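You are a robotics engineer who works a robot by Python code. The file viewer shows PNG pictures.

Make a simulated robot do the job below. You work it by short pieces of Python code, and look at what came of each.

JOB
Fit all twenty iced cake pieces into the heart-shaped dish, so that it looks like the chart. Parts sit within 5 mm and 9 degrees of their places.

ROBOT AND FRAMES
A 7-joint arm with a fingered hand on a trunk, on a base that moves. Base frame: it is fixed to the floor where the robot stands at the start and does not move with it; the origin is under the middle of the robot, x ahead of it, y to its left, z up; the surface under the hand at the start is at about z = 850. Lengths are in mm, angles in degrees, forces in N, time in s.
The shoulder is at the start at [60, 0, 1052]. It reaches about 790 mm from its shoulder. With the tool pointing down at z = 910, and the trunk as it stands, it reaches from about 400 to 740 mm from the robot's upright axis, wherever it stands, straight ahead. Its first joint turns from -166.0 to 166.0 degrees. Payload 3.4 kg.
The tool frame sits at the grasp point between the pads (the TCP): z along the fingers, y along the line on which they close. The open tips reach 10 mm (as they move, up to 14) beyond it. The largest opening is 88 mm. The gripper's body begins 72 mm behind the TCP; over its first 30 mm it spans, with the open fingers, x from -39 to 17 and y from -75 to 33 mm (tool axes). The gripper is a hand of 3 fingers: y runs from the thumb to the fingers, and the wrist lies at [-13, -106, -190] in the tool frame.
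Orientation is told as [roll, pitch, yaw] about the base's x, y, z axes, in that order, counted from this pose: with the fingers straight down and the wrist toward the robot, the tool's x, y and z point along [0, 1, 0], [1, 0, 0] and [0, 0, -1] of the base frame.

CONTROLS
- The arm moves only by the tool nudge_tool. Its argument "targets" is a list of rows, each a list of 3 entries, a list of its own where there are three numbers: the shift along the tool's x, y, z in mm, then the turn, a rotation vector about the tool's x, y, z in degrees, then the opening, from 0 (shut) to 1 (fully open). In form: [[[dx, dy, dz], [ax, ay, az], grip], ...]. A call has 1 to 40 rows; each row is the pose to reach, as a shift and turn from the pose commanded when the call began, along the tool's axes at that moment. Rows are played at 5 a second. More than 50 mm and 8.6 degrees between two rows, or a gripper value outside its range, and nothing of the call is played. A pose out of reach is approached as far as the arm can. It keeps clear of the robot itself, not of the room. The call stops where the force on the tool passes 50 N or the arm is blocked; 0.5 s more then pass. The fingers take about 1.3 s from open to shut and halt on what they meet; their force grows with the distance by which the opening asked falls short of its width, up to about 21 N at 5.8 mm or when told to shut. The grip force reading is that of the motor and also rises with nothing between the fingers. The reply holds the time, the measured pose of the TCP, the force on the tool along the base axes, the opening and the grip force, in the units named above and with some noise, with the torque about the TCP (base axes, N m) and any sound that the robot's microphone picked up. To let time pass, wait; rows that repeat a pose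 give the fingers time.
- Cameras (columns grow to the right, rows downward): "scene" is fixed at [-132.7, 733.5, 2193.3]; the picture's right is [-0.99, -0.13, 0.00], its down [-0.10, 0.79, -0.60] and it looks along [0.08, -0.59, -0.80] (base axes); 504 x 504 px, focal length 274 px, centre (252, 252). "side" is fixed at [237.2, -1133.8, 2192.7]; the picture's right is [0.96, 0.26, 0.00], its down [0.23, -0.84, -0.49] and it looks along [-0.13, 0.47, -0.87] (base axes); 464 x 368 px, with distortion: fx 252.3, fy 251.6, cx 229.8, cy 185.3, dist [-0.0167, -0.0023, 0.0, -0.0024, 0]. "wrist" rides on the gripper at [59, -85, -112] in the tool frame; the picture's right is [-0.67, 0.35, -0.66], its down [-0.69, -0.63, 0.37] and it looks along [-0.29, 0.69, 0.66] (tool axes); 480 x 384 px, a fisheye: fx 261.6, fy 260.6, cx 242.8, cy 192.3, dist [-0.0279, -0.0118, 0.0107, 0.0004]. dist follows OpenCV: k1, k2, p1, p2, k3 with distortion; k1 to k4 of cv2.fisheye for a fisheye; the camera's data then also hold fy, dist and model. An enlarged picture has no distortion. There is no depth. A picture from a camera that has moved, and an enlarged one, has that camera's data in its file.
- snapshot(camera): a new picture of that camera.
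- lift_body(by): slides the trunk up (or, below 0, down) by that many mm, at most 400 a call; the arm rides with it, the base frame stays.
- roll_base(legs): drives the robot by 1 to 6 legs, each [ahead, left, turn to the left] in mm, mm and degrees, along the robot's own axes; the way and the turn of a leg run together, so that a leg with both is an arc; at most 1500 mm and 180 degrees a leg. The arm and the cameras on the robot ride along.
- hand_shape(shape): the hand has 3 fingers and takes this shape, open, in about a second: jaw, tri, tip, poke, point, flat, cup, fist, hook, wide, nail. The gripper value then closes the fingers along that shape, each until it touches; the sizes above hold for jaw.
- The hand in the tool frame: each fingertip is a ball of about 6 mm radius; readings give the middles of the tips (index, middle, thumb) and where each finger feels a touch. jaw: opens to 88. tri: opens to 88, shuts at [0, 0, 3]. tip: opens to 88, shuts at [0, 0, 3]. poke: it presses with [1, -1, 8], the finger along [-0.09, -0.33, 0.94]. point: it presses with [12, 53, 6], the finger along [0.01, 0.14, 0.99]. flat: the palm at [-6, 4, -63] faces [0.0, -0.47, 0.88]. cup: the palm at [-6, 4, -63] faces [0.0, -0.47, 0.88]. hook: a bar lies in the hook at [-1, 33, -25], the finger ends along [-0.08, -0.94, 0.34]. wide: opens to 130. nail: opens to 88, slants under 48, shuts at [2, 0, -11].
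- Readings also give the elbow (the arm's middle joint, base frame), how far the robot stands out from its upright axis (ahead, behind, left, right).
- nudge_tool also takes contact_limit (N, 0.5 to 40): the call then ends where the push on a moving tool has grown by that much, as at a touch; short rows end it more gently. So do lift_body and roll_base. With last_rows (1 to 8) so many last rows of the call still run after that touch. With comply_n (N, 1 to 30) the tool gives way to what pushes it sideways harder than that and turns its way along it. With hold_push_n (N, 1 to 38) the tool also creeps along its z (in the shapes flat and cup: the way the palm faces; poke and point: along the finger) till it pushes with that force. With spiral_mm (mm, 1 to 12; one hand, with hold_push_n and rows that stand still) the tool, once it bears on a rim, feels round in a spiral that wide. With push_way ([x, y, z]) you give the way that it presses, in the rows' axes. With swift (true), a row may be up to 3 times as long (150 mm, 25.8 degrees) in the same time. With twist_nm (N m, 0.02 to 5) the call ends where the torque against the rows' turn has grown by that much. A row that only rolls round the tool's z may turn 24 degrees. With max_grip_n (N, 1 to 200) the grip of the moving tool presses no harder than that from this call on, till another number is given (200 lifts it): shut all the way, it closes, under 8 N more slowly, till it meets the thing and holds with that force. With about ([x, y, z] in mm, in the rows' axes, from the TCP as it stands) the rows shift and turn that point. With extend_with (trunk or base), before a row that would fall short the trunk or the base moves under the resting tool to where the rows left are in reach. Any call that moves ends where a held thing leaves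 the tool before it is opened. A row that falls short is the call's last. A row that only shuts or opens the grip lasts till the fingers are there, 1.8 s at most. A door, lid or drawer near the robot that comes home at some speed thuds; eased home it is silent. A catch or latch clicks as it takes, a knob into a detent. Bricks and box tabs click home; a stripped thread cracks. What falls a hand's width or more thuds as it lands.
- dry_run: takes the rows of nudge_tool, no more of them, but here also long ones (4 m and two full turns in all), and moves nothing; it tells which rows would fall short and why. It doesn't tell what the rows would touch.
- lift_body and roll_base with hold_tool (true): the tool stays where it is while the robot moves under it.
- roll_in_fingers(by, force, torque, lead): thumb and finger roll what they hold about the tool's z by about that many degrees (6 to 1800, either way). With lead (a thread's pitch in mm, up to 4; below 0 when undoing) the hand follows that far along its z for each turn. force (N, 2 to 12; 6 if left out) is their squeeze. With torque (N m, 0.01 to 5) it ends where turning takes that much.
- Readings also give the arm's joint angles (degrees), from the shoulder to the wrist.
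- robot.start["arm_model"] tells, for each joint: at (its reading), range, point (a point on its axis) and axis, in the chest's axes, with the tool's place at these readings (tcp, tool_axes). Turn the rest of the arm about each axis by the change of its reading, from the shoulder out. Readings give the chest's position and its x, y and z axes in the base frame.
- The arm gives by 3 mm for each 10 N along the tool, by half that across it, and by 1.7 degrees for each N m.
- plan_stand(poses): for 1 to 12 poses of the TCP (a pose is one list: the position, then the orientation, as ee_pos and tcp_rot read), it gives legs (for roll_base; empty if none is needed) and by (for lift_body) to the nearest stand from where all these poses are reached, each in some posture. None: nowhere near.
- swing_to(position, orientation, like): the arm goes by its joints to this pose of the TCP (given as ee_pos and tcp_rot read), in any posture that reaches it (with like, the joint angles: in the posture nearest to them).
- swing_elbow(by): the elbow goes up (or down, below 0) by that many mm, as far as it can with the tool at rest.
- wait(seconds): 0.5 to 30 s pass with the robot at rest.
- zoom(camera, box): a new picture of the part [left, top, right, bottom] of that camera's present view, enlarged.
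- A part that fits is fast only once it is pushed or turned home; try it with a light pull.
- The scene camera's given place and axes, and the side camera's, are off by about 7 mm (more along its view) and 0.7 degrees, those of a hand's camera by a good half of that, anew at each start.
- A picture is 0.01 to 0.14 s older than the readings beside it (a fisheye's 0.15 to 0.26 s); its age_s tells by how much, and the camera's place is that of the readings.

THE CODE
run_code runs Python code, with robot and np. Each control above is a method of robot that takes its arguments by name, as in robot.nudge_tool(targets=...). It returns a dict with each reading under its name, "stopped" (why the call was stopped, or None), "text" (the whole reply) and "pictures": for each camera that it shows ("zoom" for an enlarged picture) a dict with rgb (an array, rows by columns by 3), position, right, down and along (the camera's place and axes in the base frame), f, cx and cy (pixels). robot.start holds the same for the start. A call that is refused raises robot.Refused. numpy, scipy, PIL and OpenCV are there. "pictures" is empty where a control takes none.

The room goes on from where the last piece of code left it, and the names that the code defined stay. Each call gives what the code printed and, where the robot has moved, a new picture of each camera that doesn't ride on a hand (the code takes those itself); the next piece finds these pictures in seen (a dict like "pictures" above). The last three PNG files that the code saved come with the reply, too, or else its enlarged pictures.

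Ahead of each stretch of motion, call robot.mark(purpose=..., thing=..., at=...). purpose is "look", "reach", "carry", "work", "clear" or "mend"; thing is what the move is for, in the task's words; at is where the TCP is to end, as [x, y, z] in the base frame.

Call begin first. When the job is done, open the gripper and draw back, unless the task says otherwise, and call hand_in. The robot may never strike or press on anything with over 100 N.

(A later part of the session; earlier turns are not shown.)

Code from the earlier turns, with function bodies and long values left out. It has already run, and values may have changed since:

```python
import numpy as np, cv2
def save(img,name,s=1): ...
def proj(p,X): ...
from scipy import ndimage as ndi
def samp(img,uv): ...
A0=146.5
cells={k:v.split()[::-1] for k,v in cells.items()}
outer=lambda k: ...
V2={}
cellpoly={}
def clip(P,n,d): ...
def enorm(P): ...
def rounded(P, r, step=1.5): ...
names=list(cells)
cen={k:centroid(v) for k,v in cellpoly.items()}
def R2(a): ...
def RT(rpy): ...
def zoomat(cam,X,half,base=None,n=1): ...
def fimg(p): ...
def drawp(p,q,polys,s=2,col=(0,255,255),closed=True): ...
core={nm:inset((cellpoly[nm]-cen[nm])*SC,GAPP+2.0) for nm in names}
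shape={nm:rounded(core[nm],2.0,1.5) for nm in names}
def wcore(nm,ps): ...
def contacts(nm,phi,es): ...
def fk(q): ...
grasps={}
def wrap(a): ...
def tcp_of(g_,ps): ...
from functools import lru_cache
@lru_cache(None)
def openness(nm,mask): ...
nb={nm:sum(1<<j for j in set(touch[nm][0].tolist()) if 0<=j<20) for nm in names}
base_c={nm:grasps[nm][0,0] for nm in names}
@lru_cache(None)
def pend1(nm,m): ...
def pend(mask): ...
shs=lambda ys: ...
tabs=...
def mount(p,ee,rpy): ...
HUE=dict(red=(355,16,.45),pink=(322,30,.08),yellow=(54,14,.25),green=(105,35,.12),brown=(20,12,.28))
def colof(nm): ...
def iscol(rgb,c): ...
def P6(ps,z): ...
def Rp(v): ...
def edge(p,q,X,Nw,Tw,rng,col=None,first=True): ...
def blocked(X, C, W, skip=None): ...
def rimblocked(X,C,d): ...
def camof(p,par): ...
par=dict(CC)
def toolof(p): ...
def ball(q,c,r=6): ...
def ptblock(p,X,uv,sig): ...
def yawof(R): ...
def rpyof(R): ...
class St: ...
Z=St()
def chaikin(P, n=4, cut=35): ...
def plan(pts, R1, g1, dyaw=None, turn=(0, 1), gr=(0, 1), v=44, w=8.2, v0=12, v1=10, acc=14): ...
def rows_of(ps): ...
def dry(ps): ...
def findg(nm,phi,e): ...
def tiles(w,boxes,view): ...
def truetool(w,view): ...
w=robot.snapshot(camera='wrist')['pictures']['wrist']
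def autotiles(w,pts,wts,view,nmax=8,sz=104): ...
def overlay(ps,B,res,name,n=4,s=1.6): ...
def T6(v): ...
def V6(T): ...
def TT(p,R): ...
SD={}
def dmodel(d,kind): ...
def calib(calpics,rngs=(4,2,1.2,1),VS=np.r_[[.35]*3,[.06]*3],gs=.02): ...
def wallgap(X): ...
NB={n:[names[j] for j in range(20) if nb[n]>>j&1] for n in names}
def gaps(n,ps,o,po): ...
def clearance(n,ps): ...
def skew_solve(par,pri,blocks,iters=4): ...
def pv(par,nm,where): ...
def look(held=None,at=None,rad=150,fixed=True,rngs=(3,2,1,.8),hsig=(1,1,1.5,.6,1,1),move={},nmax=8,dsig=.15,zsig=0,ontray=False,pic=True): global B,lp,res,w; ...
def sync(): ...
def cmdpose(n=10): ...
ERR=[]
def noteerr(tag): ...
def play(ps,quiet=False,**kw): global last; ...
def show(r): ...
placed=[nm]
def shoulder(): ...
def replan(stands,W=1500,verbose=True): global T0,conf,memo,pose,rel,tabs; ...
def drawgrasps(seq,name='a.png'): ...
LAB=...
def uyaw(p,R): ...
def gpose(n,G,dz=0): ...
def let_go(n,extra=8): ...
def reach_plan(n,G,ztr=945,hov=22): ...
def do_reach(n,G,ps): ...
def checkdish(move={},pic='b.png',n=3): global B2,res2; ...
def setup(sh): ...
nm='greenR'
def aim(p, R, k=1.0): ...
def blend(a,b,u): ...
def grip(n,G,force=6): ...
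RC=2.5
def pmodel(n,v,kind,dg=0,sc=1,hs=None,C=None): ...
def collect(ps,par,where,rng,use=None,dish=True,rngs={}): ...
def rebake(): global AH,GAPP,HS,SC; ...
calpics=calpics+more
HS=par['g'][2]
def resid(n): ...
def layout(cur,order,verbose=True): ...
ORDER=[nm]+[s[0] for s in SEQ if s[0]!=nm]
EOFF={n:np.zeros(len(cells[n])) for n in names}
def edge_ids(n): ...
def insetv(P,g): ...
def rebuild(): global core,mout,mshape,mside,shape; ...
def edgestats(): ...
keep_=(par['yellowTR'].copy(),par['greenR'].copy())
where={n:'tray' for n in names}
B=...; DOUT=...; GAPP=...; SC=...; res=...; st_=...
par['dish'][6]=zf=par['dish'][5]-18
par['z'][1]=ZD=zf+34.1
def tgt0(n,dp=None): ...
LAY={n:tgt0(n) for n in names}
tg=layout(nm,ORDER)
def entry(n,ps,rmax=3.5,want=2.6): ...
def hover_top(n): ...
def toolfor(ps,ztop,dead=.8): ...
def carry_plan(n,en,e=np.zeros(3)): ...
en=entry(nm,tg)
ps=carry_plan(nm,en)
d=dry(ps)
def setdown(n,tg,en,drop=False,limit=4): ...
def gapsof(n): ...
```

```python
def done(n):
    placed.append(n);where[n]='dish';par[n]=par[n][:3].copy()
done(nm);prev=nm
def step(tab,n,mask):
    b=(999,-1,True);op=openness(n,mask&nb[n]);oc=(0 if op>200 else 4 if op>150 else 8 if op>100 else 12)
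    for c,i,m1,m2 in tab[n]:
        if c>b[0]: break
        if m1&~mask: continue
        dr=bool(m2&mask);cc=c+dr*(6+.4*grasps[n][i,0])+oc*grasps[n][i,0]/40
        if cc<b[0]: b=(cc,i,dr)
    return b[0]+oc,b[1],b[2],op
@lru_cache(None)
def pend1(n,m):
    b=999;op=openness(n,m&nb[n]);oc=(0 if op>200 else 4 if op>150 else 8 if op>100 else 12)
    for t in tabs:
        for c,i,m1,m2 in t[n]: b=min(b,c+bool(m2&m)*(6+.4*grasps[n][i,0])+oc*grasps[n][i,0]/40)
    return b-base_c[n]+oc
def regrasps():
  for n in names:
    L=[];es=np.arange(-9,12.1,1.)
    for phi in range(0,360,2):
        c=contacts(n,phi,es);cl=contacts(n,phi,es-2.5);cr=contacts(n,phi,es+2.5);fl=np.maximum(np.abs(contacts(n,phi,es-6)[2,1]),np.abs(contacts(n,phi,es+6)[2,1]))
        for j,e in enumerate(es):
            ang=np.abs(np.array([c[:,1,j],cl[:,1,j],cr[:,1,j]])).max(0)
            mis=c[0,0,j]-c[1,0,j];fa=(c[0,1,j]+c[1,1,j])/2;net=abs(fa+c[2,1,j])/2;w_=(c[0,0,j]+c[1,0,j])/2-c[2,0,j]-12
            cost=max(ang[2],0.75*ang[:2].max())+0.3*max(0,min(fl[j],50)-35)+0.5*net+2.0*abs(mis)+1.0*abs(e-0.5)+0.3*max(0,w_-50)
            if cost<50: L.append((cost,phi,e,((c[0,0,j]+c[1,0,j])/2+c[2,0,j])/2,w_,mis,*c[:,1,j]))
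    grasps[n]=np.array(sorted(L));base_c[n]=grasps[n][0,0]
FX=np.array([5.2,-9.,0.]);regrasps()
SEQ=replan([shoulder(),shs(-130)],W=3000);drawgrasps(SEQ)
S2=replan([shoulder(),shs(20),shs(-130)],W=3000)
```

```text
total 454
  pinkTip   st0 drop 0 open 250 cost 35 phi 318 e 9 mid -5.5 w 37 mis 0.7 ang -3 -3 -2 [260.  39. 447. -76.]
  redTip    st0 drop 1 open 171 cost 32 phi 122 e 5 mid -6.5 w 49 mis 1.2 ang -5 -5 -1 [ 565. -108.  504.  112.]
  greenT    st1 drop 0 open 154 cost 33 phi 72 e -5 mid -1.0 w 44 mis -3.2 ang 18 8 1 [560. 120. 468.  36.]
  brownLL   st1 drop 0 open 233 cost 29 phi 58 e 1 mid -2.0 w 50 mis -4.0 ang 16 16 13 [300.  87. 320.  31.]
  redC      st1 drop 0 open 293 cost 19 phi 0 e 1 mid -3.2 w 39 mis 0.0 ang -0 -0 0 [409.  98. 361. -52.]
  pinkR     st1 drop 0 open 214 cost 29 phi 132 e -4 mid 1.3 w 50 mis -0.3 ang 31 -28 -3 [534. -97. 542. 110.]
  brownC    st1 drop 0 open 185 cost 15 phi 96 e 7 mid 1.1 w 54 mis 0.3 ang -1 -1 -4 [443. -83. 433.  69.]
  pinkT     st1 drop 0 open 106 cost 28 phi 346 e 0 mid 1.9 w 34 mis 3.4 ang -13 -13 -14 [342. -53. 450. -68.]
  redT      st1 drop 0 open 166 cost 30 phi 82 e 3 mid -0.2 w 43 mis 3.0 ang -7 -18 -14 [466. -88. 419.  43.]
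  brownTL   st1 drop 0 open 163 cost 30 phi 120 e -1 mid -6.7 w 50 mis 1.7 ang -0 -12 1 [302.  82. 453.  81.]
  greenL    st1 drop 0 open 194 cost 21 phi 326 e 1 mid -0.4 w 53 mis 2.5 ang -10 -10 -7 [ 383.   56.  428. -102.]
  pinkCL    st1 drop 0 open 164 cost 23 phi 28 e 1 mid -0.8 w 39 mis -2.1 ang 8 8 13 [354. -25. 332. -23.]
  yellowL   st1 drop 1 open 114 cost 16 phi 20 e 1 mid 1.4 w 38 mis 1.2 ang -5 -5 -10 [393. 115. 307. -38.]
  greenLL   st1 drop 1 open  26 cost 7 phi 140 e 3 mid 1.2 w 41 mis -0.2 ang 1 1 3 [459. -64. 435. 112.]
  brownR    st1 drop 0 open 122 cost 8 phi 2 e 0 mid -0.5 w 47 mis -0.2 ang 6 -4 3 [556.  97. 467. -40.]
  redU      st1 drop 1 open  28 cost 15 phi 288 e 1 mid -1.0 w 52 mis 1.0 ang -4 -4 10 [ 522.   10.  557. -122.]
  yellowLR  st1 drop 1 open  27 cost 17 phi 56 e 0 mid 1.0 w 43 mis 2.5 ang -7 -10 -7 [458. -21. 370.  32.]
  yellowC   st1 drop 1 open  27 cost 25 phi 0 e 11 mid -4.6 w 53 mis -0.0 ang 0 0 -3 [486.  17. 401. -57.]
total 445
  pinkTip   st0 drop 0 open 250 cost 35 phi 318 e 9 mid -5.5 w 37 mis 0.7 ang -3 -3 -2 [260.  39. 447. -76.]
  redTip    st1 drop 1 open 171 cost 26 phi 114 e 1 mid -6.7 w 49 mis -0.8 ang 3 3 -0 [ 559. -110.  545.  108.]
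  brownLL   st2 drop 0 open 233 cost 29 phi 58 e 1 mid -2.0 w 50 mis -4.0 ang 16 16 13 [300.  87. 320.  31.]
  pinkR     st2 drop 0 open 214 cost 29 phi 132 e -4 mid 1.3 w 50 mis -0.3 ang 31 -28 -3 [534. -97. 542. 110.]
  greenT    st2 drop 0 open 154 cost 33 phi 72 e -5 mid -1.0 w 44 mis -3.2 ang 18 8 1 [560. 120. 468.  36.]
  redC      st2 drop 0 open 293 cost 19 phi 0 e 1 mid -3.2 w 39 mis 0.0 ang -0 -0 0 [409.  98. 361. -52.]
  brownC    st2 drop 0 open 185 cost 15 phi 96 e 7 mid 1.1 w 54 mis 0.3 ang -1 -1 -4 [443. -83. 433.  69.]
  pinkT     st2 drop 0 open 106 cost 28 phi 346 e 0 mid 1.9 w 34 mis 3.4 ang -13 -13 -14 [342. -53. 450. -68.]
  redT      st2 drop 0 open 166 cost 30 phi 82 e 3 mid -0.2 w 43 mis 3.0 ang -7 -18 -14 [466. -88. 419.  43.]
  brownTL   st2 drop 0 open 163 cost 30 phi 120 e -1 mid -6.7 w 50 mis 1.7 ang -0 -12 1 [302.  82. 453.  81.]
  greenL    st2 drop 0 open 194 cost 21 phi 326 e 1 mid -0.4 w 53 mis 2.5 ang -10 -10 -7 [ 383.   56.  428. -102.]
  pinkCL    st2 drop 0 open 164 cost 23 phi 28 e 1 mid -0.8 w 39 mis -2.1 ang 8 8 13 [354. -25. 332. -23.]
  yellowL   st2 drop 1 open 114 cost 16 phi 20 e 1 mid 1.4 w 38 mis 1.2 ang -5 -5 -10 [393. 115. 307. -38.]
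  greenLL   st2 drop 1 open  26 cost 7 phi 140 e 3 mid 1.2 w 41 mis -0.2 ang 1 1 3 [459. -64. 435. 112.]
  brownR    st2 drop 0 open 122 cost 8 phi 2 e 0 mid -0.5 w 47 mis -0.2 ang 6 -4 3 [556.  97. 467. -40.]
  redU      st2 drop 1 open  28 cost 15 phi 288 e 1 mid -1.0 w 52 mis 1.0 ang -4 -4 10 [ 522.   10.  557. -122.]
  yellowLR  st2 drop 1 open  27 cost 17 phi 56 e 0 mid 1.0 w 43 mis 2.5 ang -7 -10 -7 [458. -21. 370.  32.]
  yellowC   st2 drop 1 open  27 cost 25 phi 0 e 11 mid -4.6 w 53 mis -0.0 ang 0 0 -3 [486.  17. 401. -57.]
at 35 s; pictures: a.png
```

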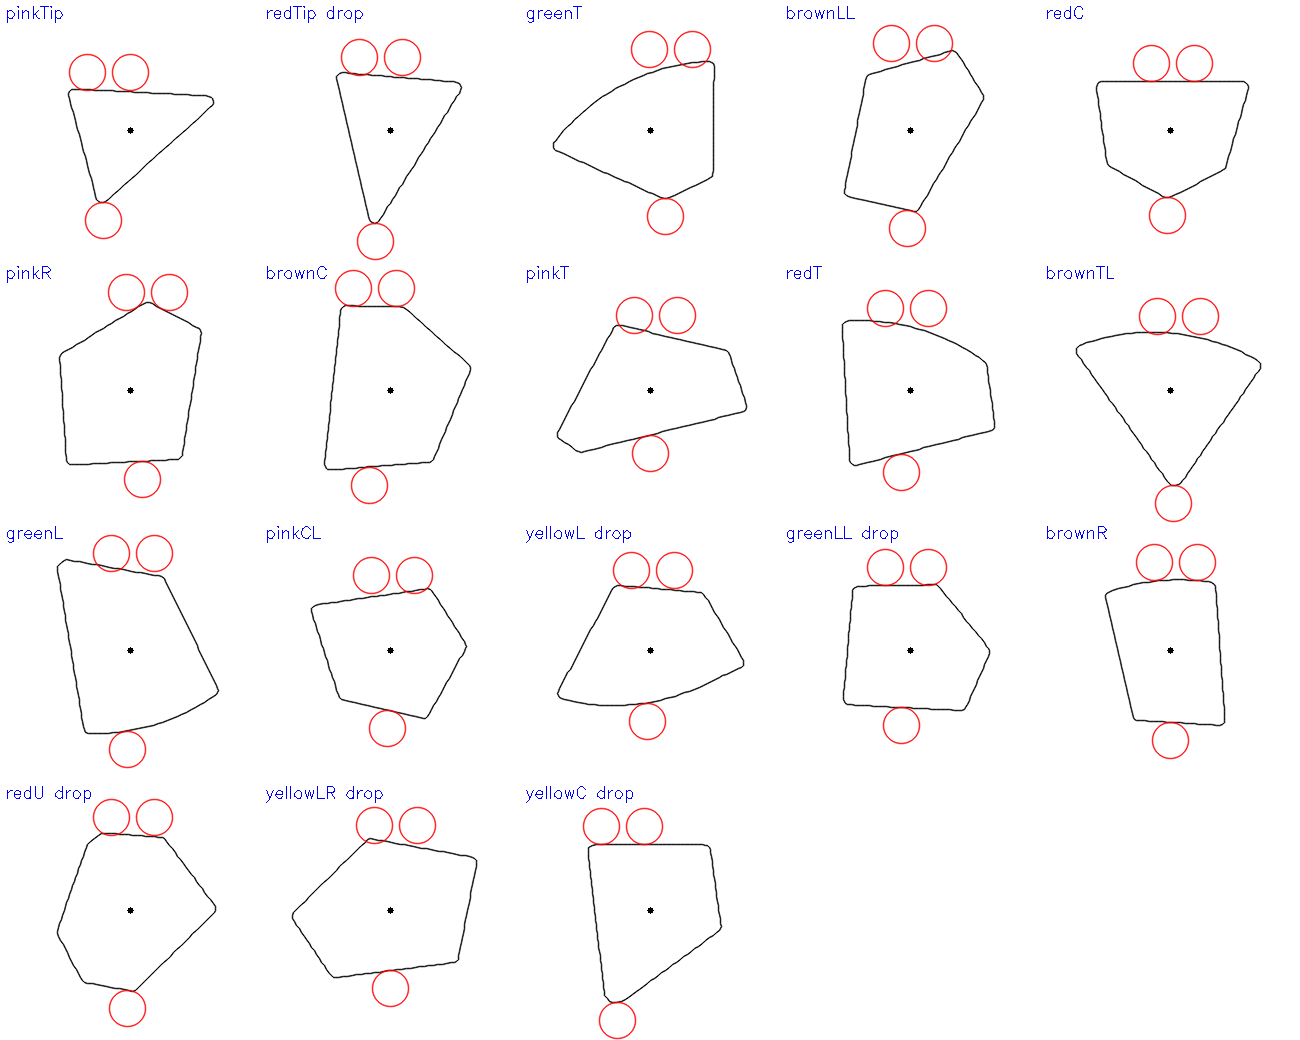

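```python
nm,_,G,DR=SEQ[0]
ps=reach_plan(nm,G);gp=gpose(nm,G);d=dry(ps+[gp+(.5,)]);print(len(ps),d)
if 'every' in d:
    let_go(prev);ps=reach_plan(nm,G);do_reach(nm,G,ps);checkdish({prev:(1,1,2)});print(gapsof(prev))
```

```text
22 every row is in reach
{'time': 42.4, 'ee_pos': [557.9, 128.4, 909.6], 'wrist_force': [0.4, 0.4, -0.2], 'opening': 48.0, 'finger_force': 0.1, 'fingertips': [[4.8, 29.8, 4.3], [-9.4, 30.6, 3.6], [0.8, -31.6, 2.1]], 'joint angles': [1.1, -3.8, 13.6, 143.2, 67.1, 25.0, -97.9]} []
tool [558.02 128.31 908.46] [-0.12  0.32 56.46] -cmd [1.35 0.01 0.1 ] [-0.12  0.32  0.05] view [-1.04  1.22  0.55  0.12  0.03 -0.01] dish [0. 0. 0.] 0 pts, 0% in
   pinkTip [567.33 127.95  98.44] chg [0.12 0.04 0.02] sd [0.12 0.13 0.36] 142 pts, 85% in
dish [0.05 0.06 0.01]
   greenR [ 727.99 -422.9   -64.73] chg [0.06 0.4  0.52] sd [0.19 0.18 0.51] 130 94% clear 0.20 off [-0.2 -0.1  2.1]
{'wall': 0.2}
at 42 s; pictures: scene, side, a.png, b.png
```

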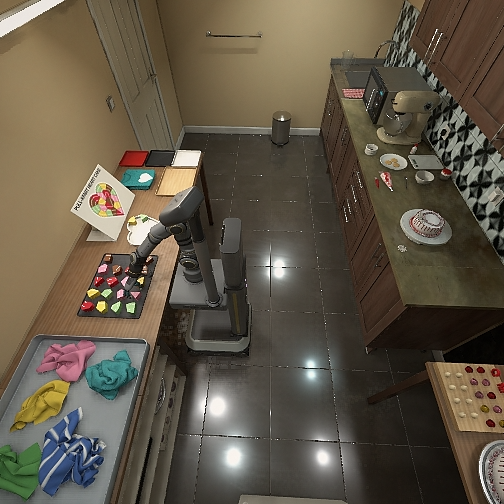

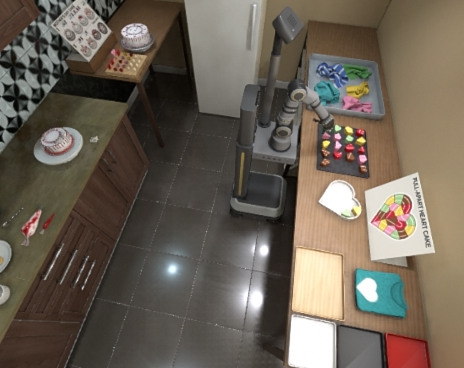

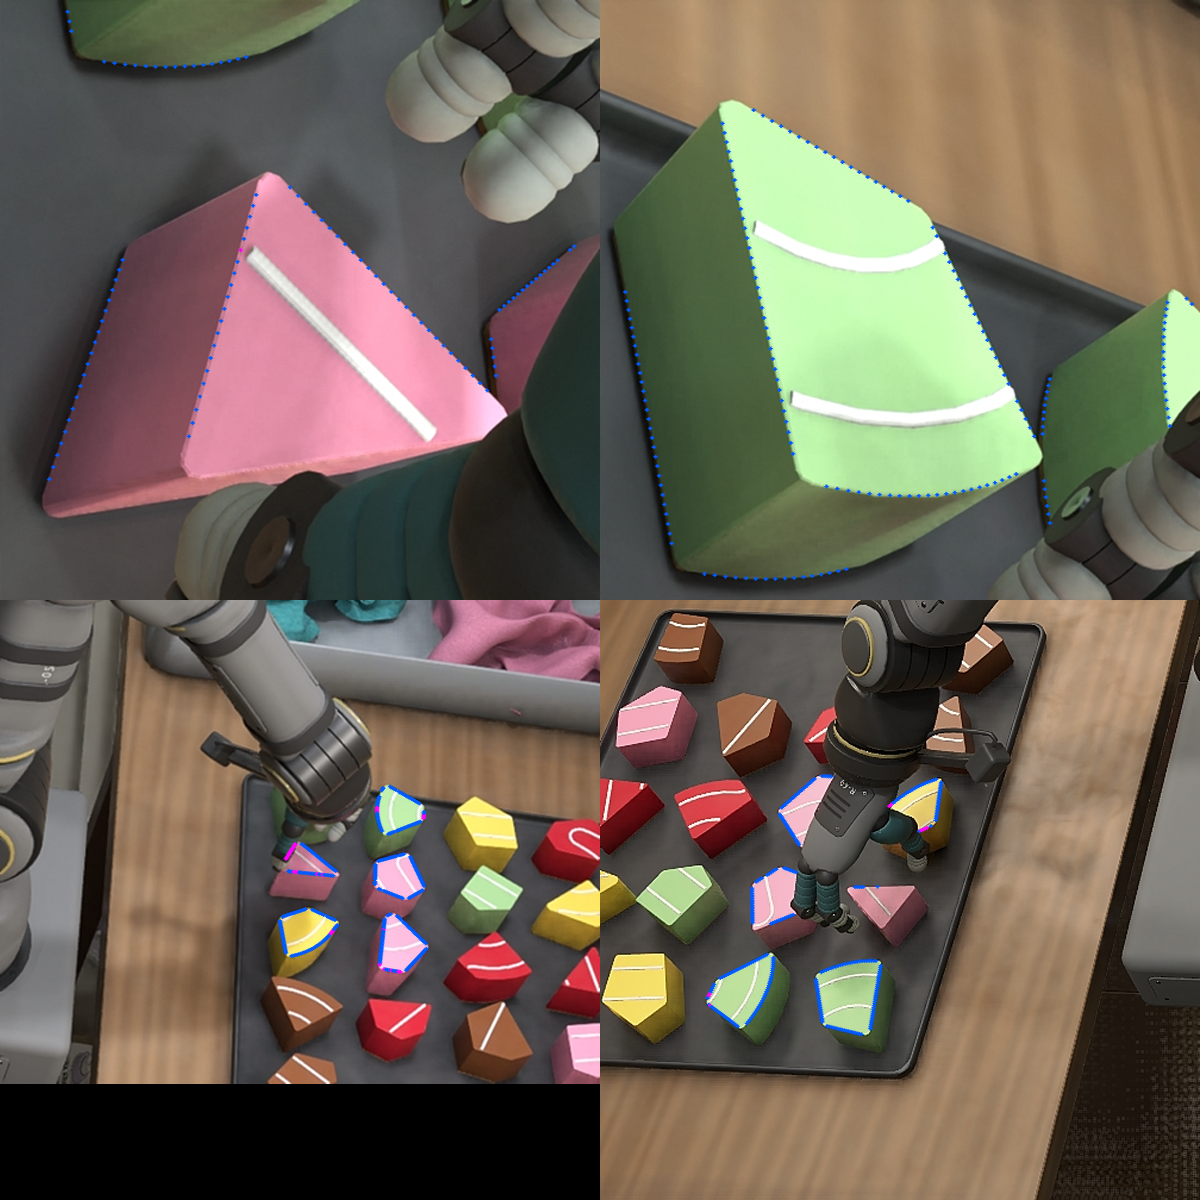

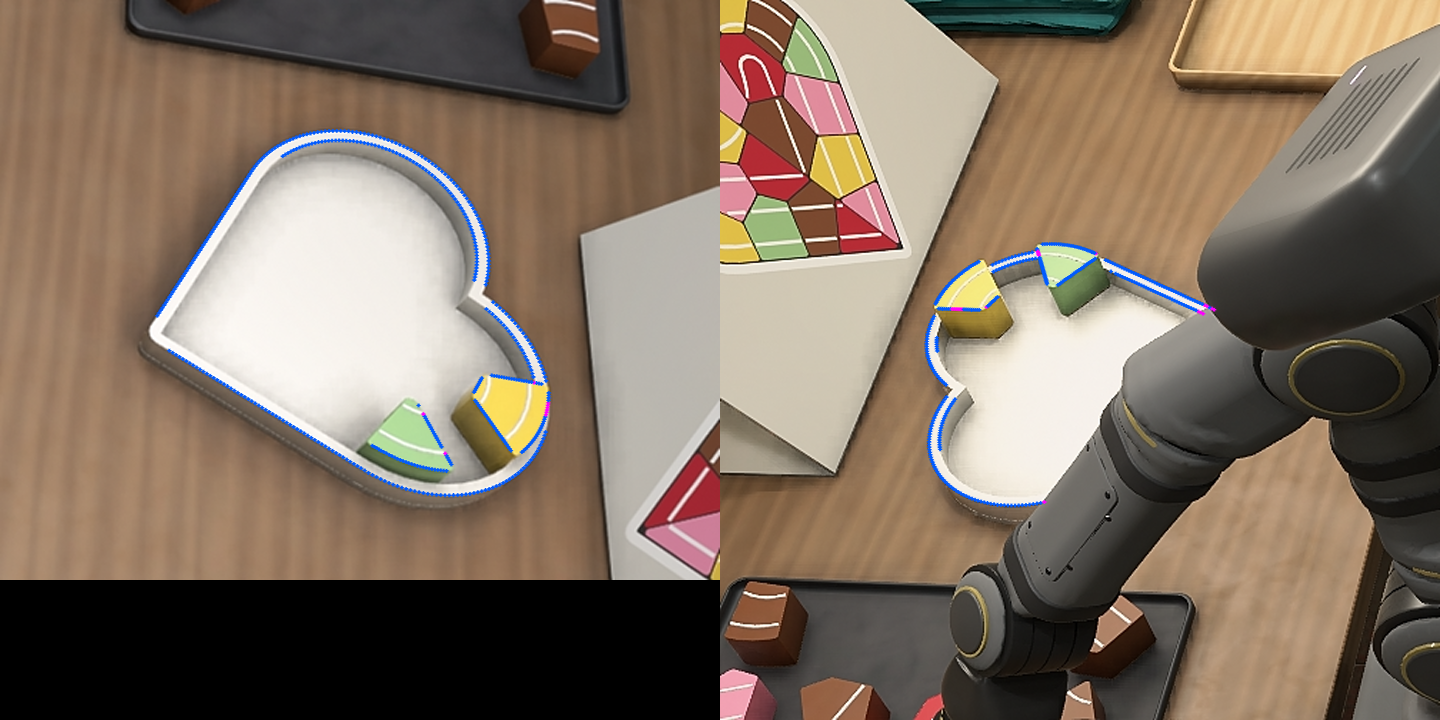

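```python
HUE['pink']=(330,38,.08)
def gpose(n,G,dz=0):
    t,x,y,psi=tcp_of(G,par[n]);return np.r_[t[0]+.9*y[0],par['z'][0]-2.9+dz],RT([0,0,psi[0]])
grip(nm,G)
```

```text
{'time': 45.4, 'ee_pos': [556.1, 129.0, 886.3], 'wrist_force': [-0.8, 0.6, -0.6], 'opening': 32.2, 'finger_force': 5.5, 'fingertips': [[6.2, 21.6, 3.5], [-10.4, 19.5, 2.7], [-0.7, -23.3, 1.8]], 'joint angles': [0.7, 1.1, 13.2, 144.0, 78.8, 22.8, -111.1]} ['mean force: [-0.21, 0.1, -0.02]', 'touch: [[5.0, 17.3, 3.7], [-9.3, 16.5, 2.8], [1.9, -20.1, 2.5]]']
tool [558.18 129.33 885.87] [ 0.04 -0.13 56.48] -cmd [2.24 0.25 0.01] [-0.08  0.19  0.09] view [ 0.88 -0.18 -0.71  0.04 -0.03  0.  ] dish [0. 0. 0.] 0 pts, 0% in
   pinkTip [566.99 128.06  95.49 888.86   0.27   0.45] chg [-0.34  0.11 -2.95 -0.    0.27  0.45] sd [0.19 0.14 0.44 0.16 0.41 0.3 ] 180 pts, 82% in
  err [2.24 0.25 0.01] in hand [-8.   3.8 -3. ] planned [-9.   5.5 -2.5] turn 3.0
at 45 s; pictures: scene, side, a.png
```

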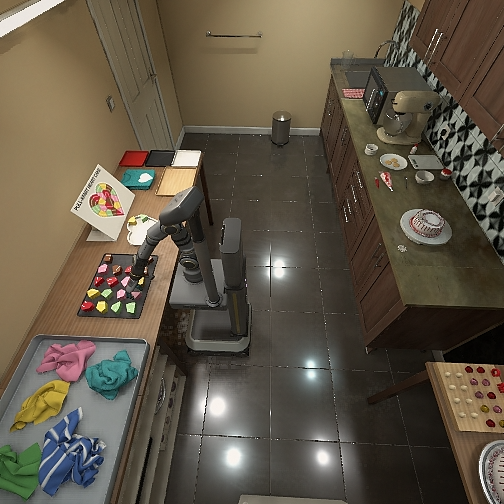

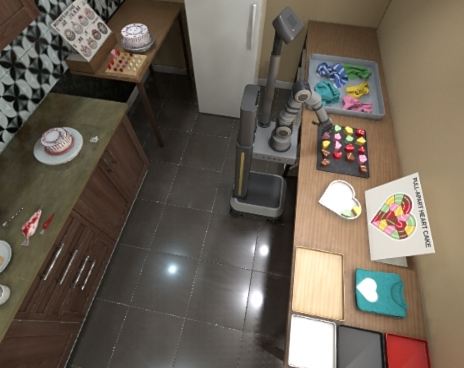

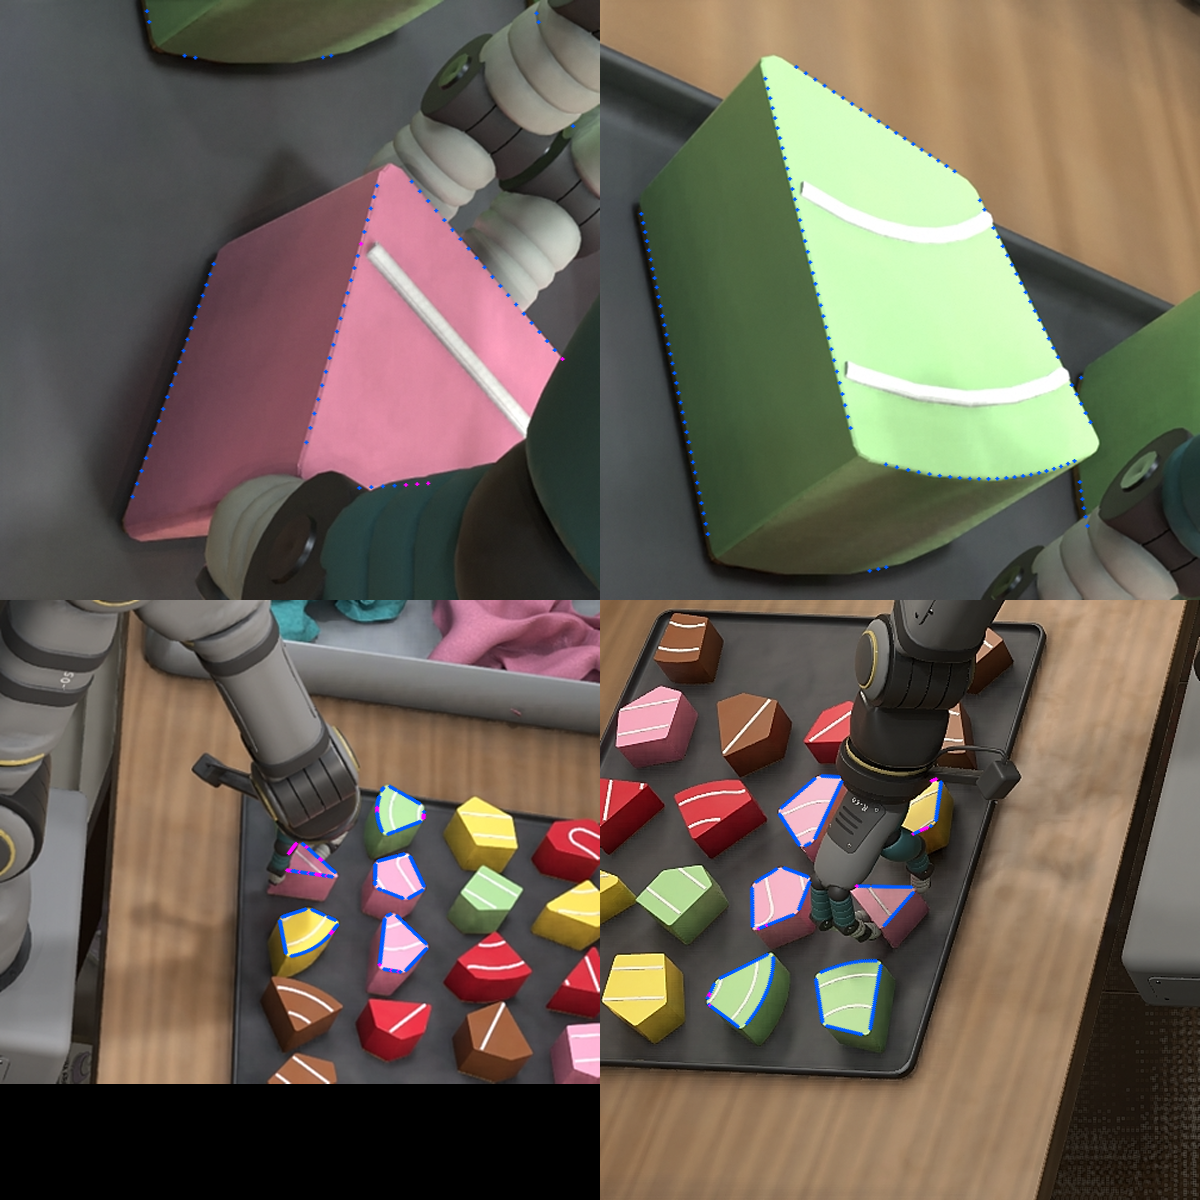

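```python
v0_=par[nm].copy();r=robot.wait(seconds=1.0);show(r);last=r
look(nm,ontray=True,pic=False);print((par[nm]-v0_).round(2))
```

```text
{'time': 46.4, 'ee_pos': [556.1, 129.0, 886.3], 'wrist_force': [0.2, -0.2, -0.9], 'opening': 31.7, 'finger_force': 6.4, 'fingertips': [[6.2, 21.6, 3.5], [-10.4, 19.5, 2.7], [0.1, -24.4, 2.9]], 'joint angles': [0.7, 1.1, 13.2, 144.0, 78.9, 22.8, -111.2]} ['mean force: [-0.23, 0.13, -0.06]', 'touch: [[4.7, 17.5, 3.7], [-9.4, 15.6, 3.0], [2.1, -20.1, 2.1]]']
tool [558.21 129.36 885.85] [ 0.06 -0.13 56.49] -cmd [ 2.28  0.28 -0.  ] [-0.06  0.19  0.1 ] view [ 0.88 -0.18 -0.74  0.03 -0.01 -0.  ] dish [0. 0. 0.] 0 pts, 0% in
   pinkTip [566.93 127.93  95.42 888.84   0.45   0.52] chg [-0.06 -0.13 -0.07 -0.02  0.17  0.07] sd [0.19 0.15 0.44 0.16 0.43 0.3 ] 173 pts, 82% in
[-0.06 -0.13 -0.07 -0.02  0.17  0.07]
at 46 s; pictures: scene, side, 416_zoom.png, 417_zoom.png, 418_zoom.png
```

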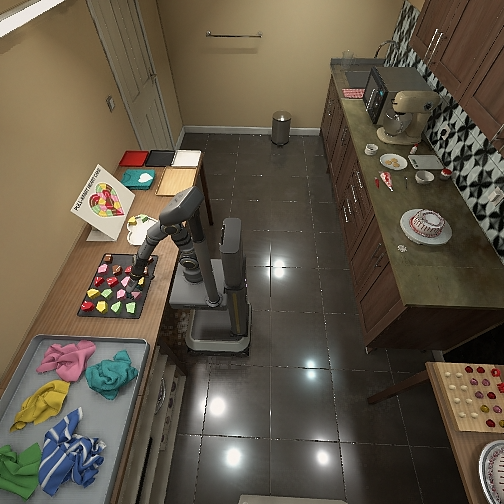

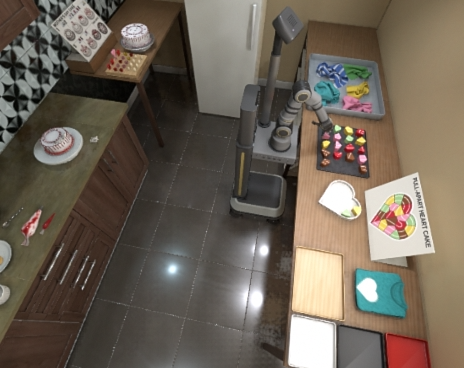

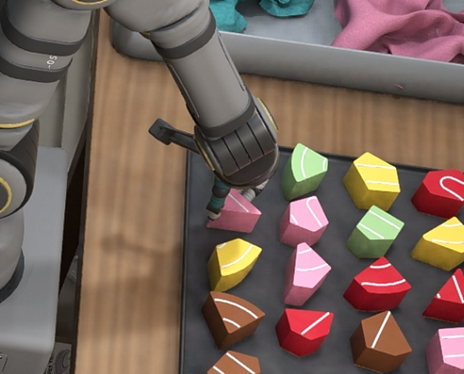

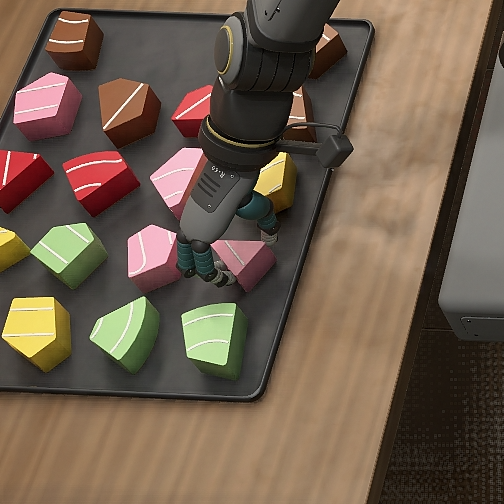

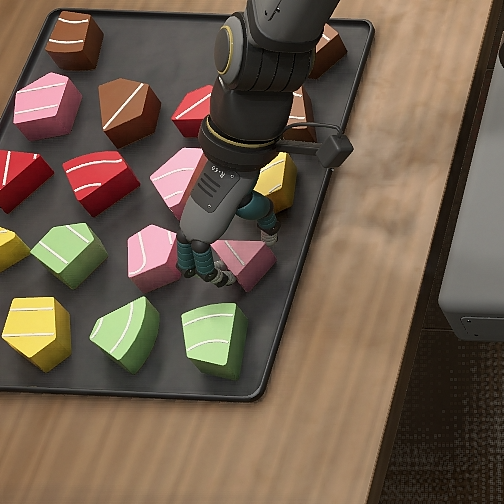

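```python
def wdist(ps):
    S3=np.r_[shoulder(),last['chest position'][2]];return np.array([np.linalg.norm(p+R@[-13,-106,-190]-S3) for p,R,g in ps])
def bowed(mk,a,b):
    # bends the level part of the path away from (or toward) the shoulder if the wrist would come too near (or far)
    ps=mk([]);d=wdist(ps);lo=min(252,d[0],d[-1])-1;hi=max(560,d[0],d[-1])+2
    for k in range(1,9):
        if d.min()>=lo and d.max()<=hi: break
        m=(a+b)/2;u=m[:2]-shoulder();u/=np.linalg.norm(u);sg=1 if wdist(mk([])).min()<lo else -1
        ps=mk([m+np.r_[u*15*k*sg,0]]);d=wdist(ps)
    return ps
def carry_plan(n,en,e=np.zeros(3)):
    hp,hR=toolfor(en,hover_top(n));hR=RT([0,0,yawof(hR)]);hp=hp-e;zt=max(Z.p[2]+62,hp[2]+28)
    a,b=np.r_[Z.p[:2],Z.p[2]+62],np.r_[hp[:2],zt+6]
    return bowed(lambda m:plan([a]+m+[b,hp],hR,0.0,dyaw=uyaw(hp,hR)-uyaw(Z.p,Z.R),turn=(42,18),v0=8,v1=3,acc=10),a,b)
def reach_plan(n,G,ztr=945,hov=22):
    hp,hR=gpose(n,G,hov);hp=hp-[1.8,0,0];low=Z.p[2]<ztr-15;a=np.r_[Z.p[:2],ztr];b=np.r_[hp[:2],ztr+8]
    return bowed(lambda m:plan(([a] if low else [])+m+[b,hp],hR,(G[4]+10)/88,dyaw=uyaw(hp,hR)-uyaw(Z.p,Z.R),turn=(22 if low else 0,22),gr=(25,30),v0=10,v1=4,acc=11),a,b)
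def carry(n,order):
    global tg,en
    tg=layout(n,order);en=entry(n,tg);print('  entry',(en-tg).round(2),'clearance',round(clearance(n,en),2))
    ps=carry_plan(n,en,np.array([.8,-.4,.4]));low=toolfor(tg,ZD)
    d=dry(ps+[(low[0],ps[-1][1],0.0)])
    if 'every' not in d: print(d);return False
    robot.mark(purpose='carry',thing=LAB[n],at=low[0].round().tolist())
    r=play(ps)
    if r['stopped']: return False
    look(n,hsig=(1.5,1.5,2.5,1,1.5,1.5),move={o:(.3,.3,.7) for o in NB[n] if o in placed});noteerr('hover')
    print('  off entry',(par[n][:2]-en[:2]).round(2),wrap(par[n][2]-en[2]).round(2),'height',round(par[n][3]-ZD,1));return True
ORDER=[s[0] for s in SEQ];carry(nm,ORDER)
```

```text
target pinkTip [ 612.71 -382.71  -66.68] off nominal [-2.09  0.12  0.12] {'wall': 0.34} max off 2.1
  least gap at insertion: {'pinkTip': 0.3, 'redTip': 0.3, 'greenT': 0.1, 'brownLL': 0.1, 'redC': 1.0, 'pinkR': 0.1, 'brownC': 0.5, 'pinkT': 0.8, 'redT': 0.2, 'brownTL': 0.1, 'greenL': -0.0, 'pinkCL': 0.9, 'yellowL': 0.4, 'greenLL': 0.8, 'brownR': 0.4, 'redU': 1.0, 'yellowLR': 0.7, 'yellowC': 1.0}
  entry [1.77 1.77 0.  ] clearance 2.63
{'time': 51.8, 'ee_pos': [623.4, -378.6, 909.9], 'wrist_force': [-0.1, -0.8, -0.5], 'opening': 31.4, 'finger_force': 6.5, 'fingertips': [[6.2, 21.6, 3.5], [-10.4, 19.5, 2.7], [0.7, -24.1, 3.8]], 'joint angles': [67.7, 37.4, 39.4, 95.3, -68.9, 65.3, 112.0]} ['touch: [[5.6, 16.9, 2.9], [-9.1, 15.5, 2.7], [1.8, -20.2, 3.7]]']
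tool [ 626.52 -379.11  910.78] [   0.02   -0.24 -105.54] -cmd [4.17 0.07 1.56] [ 0.02 -0.24  0.07] view [ 0.3  -0.4  -0.32 -0.02 -0.   -0.04] dish [ 0.04 -0.    0.  ] 532 pts, 99% in
  held pinkTip [ 617.9  -380.64  -68.44  912.82   -0.56   -1.78] slip [ 0.12 -0.2  -1.83 -0.96 -0.21 -1.22] sd [0.22 0.32 0.49 0.33 0.68 0.36] 171 pts, 84% in
  off entry [3.42 0.31] -1.76 height 22.0
at 52 s; pictures: scene, side, a.png
```

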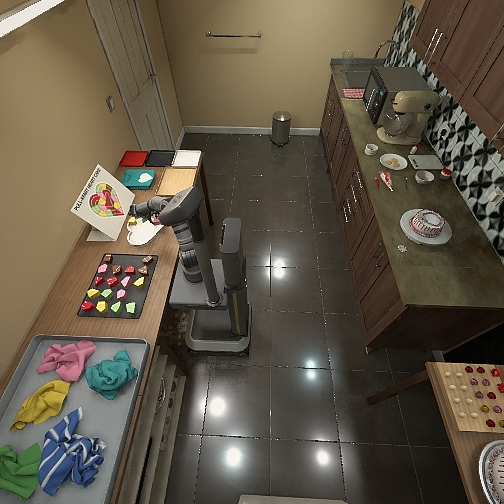

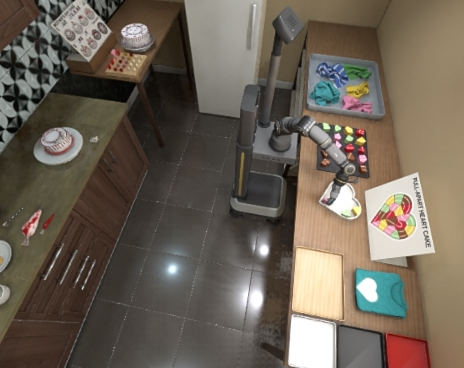

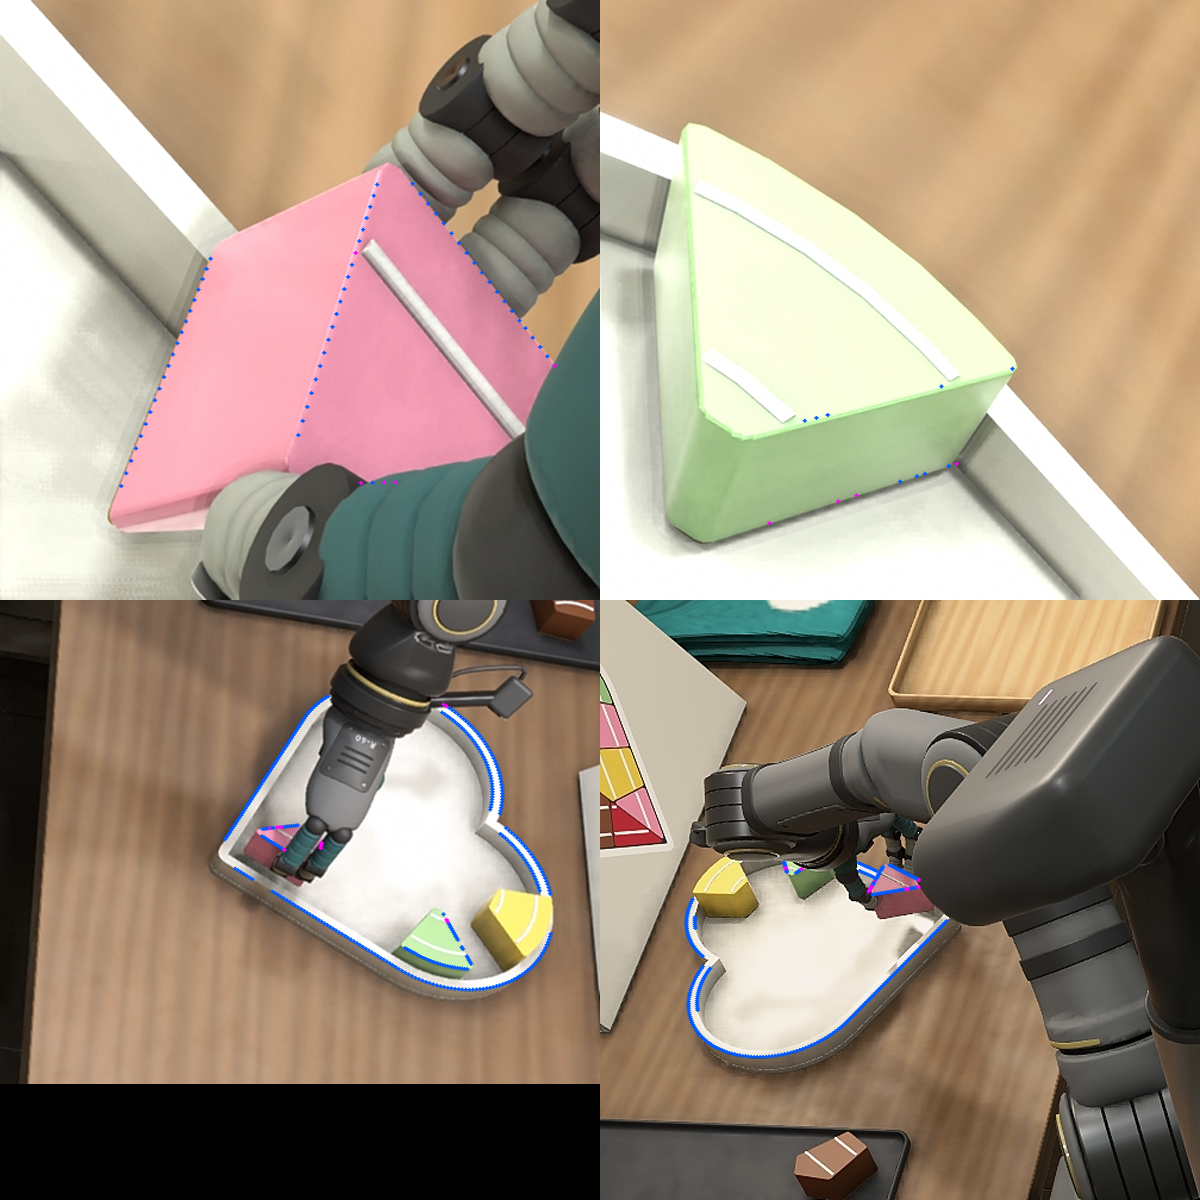

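```python
HUE.update(green=(100,42,.06),yellow=(54,16,.15))
print(toolof(w)[0],last['ee_pos'],Z.p)
ims=[]
for p in lp[:2]+lp[4:6]:
    q=camof(p,par);ims.append(cv2.resize(drawp(p,q,[dmodel(par['dish'],0)[0],dmodel(par['dish'],1)[0]]+[pmodel(n,pv(par,n,where[n]),0)[0] for n in placed],col=(255,0,0)),(600,600),interpolation=cv2.INTER_AREA))
save(np.vstack([np.hstack(ims[:2]),np.hstack((ims+ims)[2:4])]),'a.png')
```

```text
[ 626.37262349 -378.89194788  910.22025116] [623.4, -378.6, 909.9] [ 622.35613969 -379.18426079  909.22162911]
at 52 s; pictures: a.png
```

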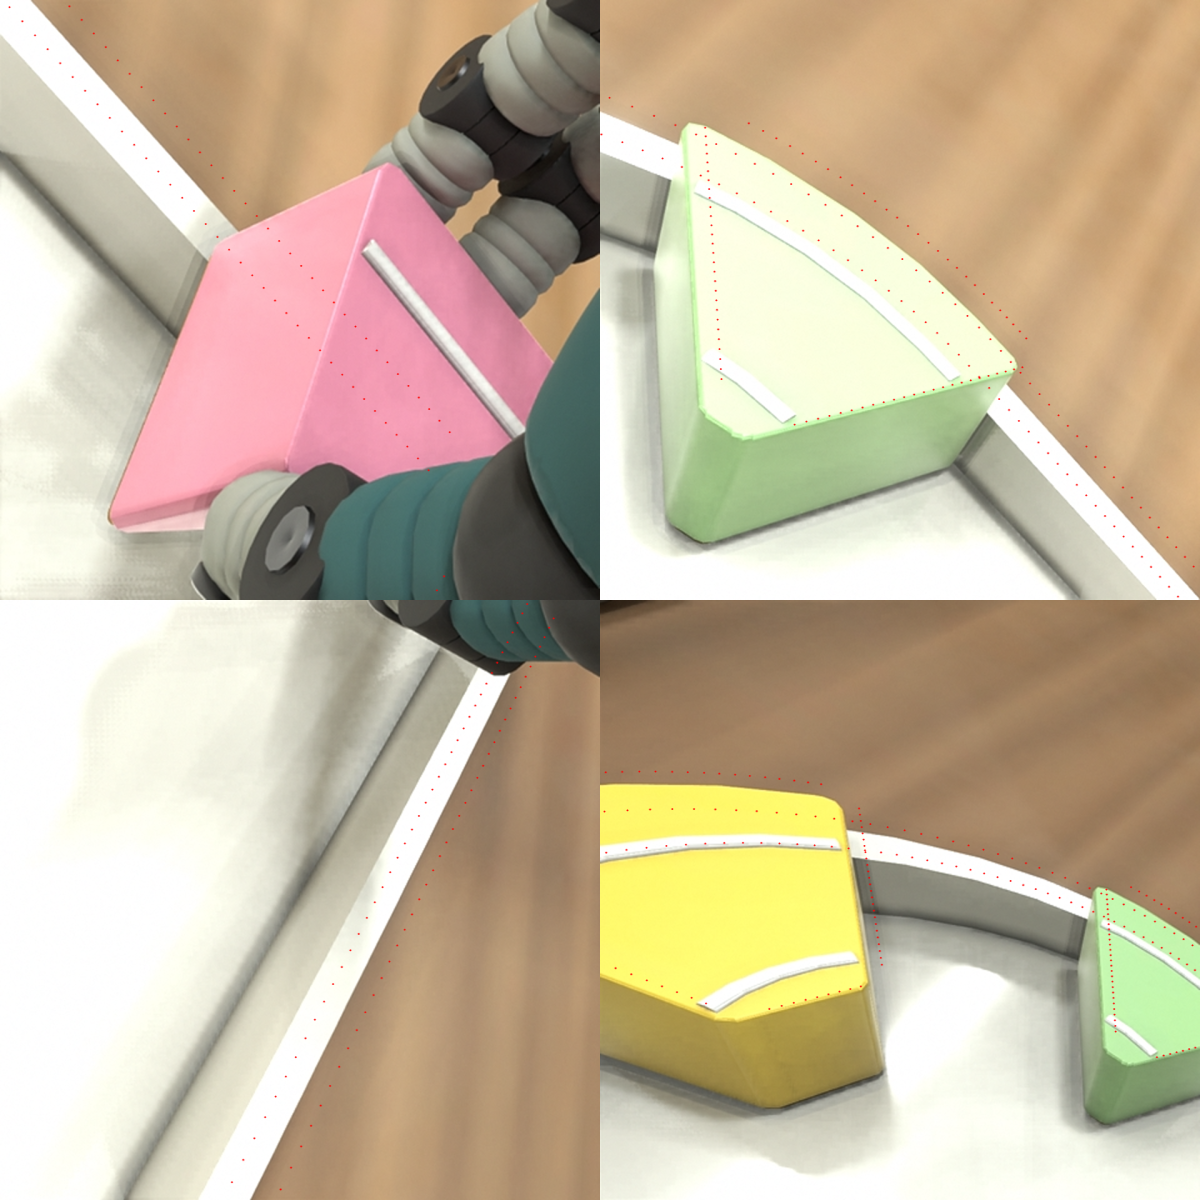

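```python
edge_old=edge
def edge(p,q,X,Nw,Tw,rng,col=None,first=True):
    if col not in ('dish','dishin') and rng<3.2: return edge_old(p,q,X,Nw,Tw,rng,col,first)
    if rng<1.6: return edge_old(p,q,X,Nw,Tw,rng,col,first)
    # coarse pass: where the wanted colour ends (or, for the inner rim, begins)
    dep=(X-q['position'])@q['along'];h,w_=p['rgb'].shape[:2];uv=proj(q,X);ok=(dep>20)&(uv[:,0]>4)&(uv[:,0]<w_-4)&(uv[:,1]>4)&(uv[:,1]<h-4)
    if ok.sum()<3: return None
    idx=np.where(ok)[0];X,Nw,Tw,uv,dep=X[ok],Nw[ok],Tw[ok],uv[ok],dep[ok]
    t=proj(q,X+Tw*.3)-uv;t/=np.linalg.norm(t,axis=1,keepdims=True);n=np.c_[t[:,1],-t[:,0]];n*=np.sign(((proj(q,X+Nw*.3)-uv)*n).sum(1))[:,None]
    M=61;R_=rng*q['f']/dep+2;ts=np.linspace(-1,1,M)[None]*R_[:,None];img=fimg(p);pp=uv[:,None]+ts[...,None]*n[:,None]
    a=sum(samp(img,pp-2*n[:,None]+o*t[:,None]) for o in (-1,1))/2;b=sum(samp(img,pp+2*n[:,None]+o*t[:,None]) for o in (-1,1))/2
    if col=='dish': sc=(a.min(-1)-b.min(-1))*(a.min(-1)>140)*(np.ptp(a,axis=-1)<60)*(b[...,0]-b[...,2]>15)
    elif col=='dishin': sc=(b.min(-1)-a.min(-1))*(b.min(-1)>150)*(np.ptp(b,axis=-1)<40)*(np.ptp(a,axis=-1)<45)*(a.min(-1)>60)
    else:
        icing=(b.min(-1)>a.min(-1)+8)&(np.ptp(b,axis=-1)<45)&(samp(img,pp+(3.5*q['f']/dep)[:,None,None]*n[:,None]).min(-1)<205)
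        sc=np.linalg.norm(a-b,axis=-1)*iscol(a,col).reshape(a.shape[:2])*~icing
    sc=ndi.gaussian_filter1d(sc.astype(float),1,axis=1);i=np.argmax(sc,1);r_=np.arange(len(i));ok=(sc[r_,i]>12)&(i>0)&(i<M-1)
    u=uv+ts[r_,i][:,None]*n;ok&=(u[:,0]>3)&(u[:,0]<w_-3)&(u[:,1]>3)&(u[:,1]<h-3)
    if ok.sum()<3: return None
    u,t=u[ok],t[ok];r1=np.c_[(u-[q['cx'],q['cy']])/q['f'],np.ones(len(u))];m=np.cross(r1,np.c_[t,np.zeros(len(u))]);m/=np.linalg.norm(m,axis=1,keepdims=True)
    return idx[ok],m,np.full(ok.sum(),.12*rng),u
def look(held=None,at=None,rad=170,fixed=True,hsig=(1,1,1.5,.6,1,1),move={},nmax=8,dsig=.15,ontray=False,pic=True):
    global w,B,res,lp
    w=robot.snapshot(camera='wrist')['pictures']['wrist'];view='v%d'%Z.nv;Z.nv+=1;Z.view=view;Z.w=w
    tp,tR=toolof(w);at=tp if at is None else at;move=dict(move)
    guess=.5*(np.array(last['ee_pos'])+[.5,-.3,.3]-tp);par[view]=np.r_[np.array([w['right'],w['down'],w['along']])@guess,0,0,0];vmean=par[view].copy()
    if held and ontray:
        par[held]=pv(par,held,where[held]).copy();where[held]='free';move[held]=(3,3,6,.25,.5,.5)
    elif held:
        Z.ih0=Z.inhand.copy();par['ih']=np.zeros(6);where[held]='held';par[held]=pv(par,held,'held')
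    use=[n for n in names if np.linalg.norm(par[n][:2]-at[:2])<rad or n==held]
    pts=[];wts=[]
    for n in use:
        for kind in (0,1):
            X=pmodel(n,pv(par,n,where[n]),kind)[0][::2];pts.append(X);d=np.linalg.norm(X[:,:2]-at[:2],axis=1)
            wts.append((20 if n==held else 4 if n in move else 1)*(.4 if kind else 1)*np.exp(-d/70)*3)
    X=dmodel(par['dish'],1)[0];pts.append(X);wts.append(2*np.exp(-np.linalg.norm(X[:,:2]-at[:2],axis=1)/120))
    lp=autotiles(w,np.vstack(pts),np.concatenate(wts),view,nmax);par[view]=vmean.copy();wl=list(lp)
    pri={view:(vmean,np.r_[[1.2]*3,[.1]*3])}
    # coarse: the wrist camera's place from the things at rest
    for rng in (5,3.3):
        B=collect(wl,par,where,rng,use=[n for n in use if n!=held]);skew_solve(par,pri,B)
    if fixed:
        c=np.r_[at[:2],890];fx=[zoomat('side',c,38,n=2),zoomat('scene',c,42,n=2)];lp=lp[:2]+fx+lp[2:]
        for p,k in zip(fx,('ds','dc')): p['view']=k;par[k]=np.zeros(6);pri[k]=(np.zeros(6),np.r_[[.2]*3,[.003]*3])
    if held and not ontray: pri['ih']=(np.zeros(6),np.array(hsig,float))
    for n in use:
        if where[n]!='held': pri[n]=(par[n].copy(),np.array(move.get(n,(.12,.12,.25) if where[n]!='free' else (.12,.12,.25,.2,.4,.4)),float))
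    pri['dish']=(par['dish'].copy(),np.r_[dsig,dsig,dsig/3,0,0,0,0,0])
    for k,rng in enumerate((3.3,2,1.2,.8)):
        B=collect(wl if k==0 else lp,par,where,min(rng,1.5 if k<2 else 1),use=use,rngs={n:(rng if n==held or move[n][0]>.4 else min(rng,1.2)) for n in list(move)+([held] if held else [])});res,sd=skew_solve(par,pri,B)
    SD.update(sd);Z.tp,Z.tR=truetool(w,view)
    def stat(n):
        o=[]
        for c in ('wrist','side','scene'):
            es=[e for e,b in zip(res,B) if b[1][0]==n and b[0]['cam']==c];e=np.concatenate(es) if es else np.zeros(0);o.append('%d/%d'%((np.abs(e)<.45).sum(),len(e)))
        return ' '.join(o)
    print('tool',Z.tp.round(2),rpyof(Z.tR).round(2),'-cmd',(Z.tp-Z.p).round(2),wrap(rpyof(Z.tR)-rpyof(Z.R)).round(2),'-ee',(Z.tp-last['ee_pos']).round(1),'-cam',(Z.tp-tp).round(1),'sd',sd[view][:3].round(2),'dish',(par['dish']-pri['dish'][0])[:3].round(2),stat('dish'))
    if held and not ontray:
        par[held]=pv(par,held,'held');where[held]='free';print('  held',held,par[held].round(2),'slip',par['ih'].round(2),'sd',sd['ih'].round(2),stat(held))
    if held: Z.inhand=np.linalg.inv(TT(Z.tp,Z.tR))@T6(par[held])
    for n in use:
        if n in pri and (n in move or np.abs(par[n]-pri[n][0]).max()>.3): print('  ',n,par[n].round(2),'chg',(par[n]-pri[n][0]).round(2),'sd',sd[n].round(2),stat(n))
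    overlay(lp,B,res,'a.png',s=1.0)
Z.inhand=Z.ih0.copy();ERR.pop()
look(nm,hsig=(1.5,1.5,2.5,1,1.5,1.5),move={'greenR':(.3,.3,.7)});noteerr('hover')
```

```text
tool [ 624.85 -379.82  914.16] [   0.05   -0.3  -105.5 ] -cmd [ 2.49 -0.64  4.94] [ 0.05 -0.3   0.11] -ee [ 1.4 -1.2  4.3] -cam [-1.5 -0.9  3.9] sd [0.24 0.28 0.2 ] dish [0.03 0.02 0.  ] 218/218 302/304 224/225
  held pinkTip [ 615.86 -381.78  -67.54  915.4    -2.09   -1.73] slip [-0.26 -0.63 -0.96 -1.76 -1.66 -1.16] sd [0.17 0.22 0.55 0.22 0.87 0.37] 62/67 27/36 15/60
   greenR [ 727.94 -422.7   -64.44] chg [-0.03  0.17  0.23] sd [0.14 0.11 0.25] 169/235 44/51 11/16
at 52 s; pictures: a.png
```

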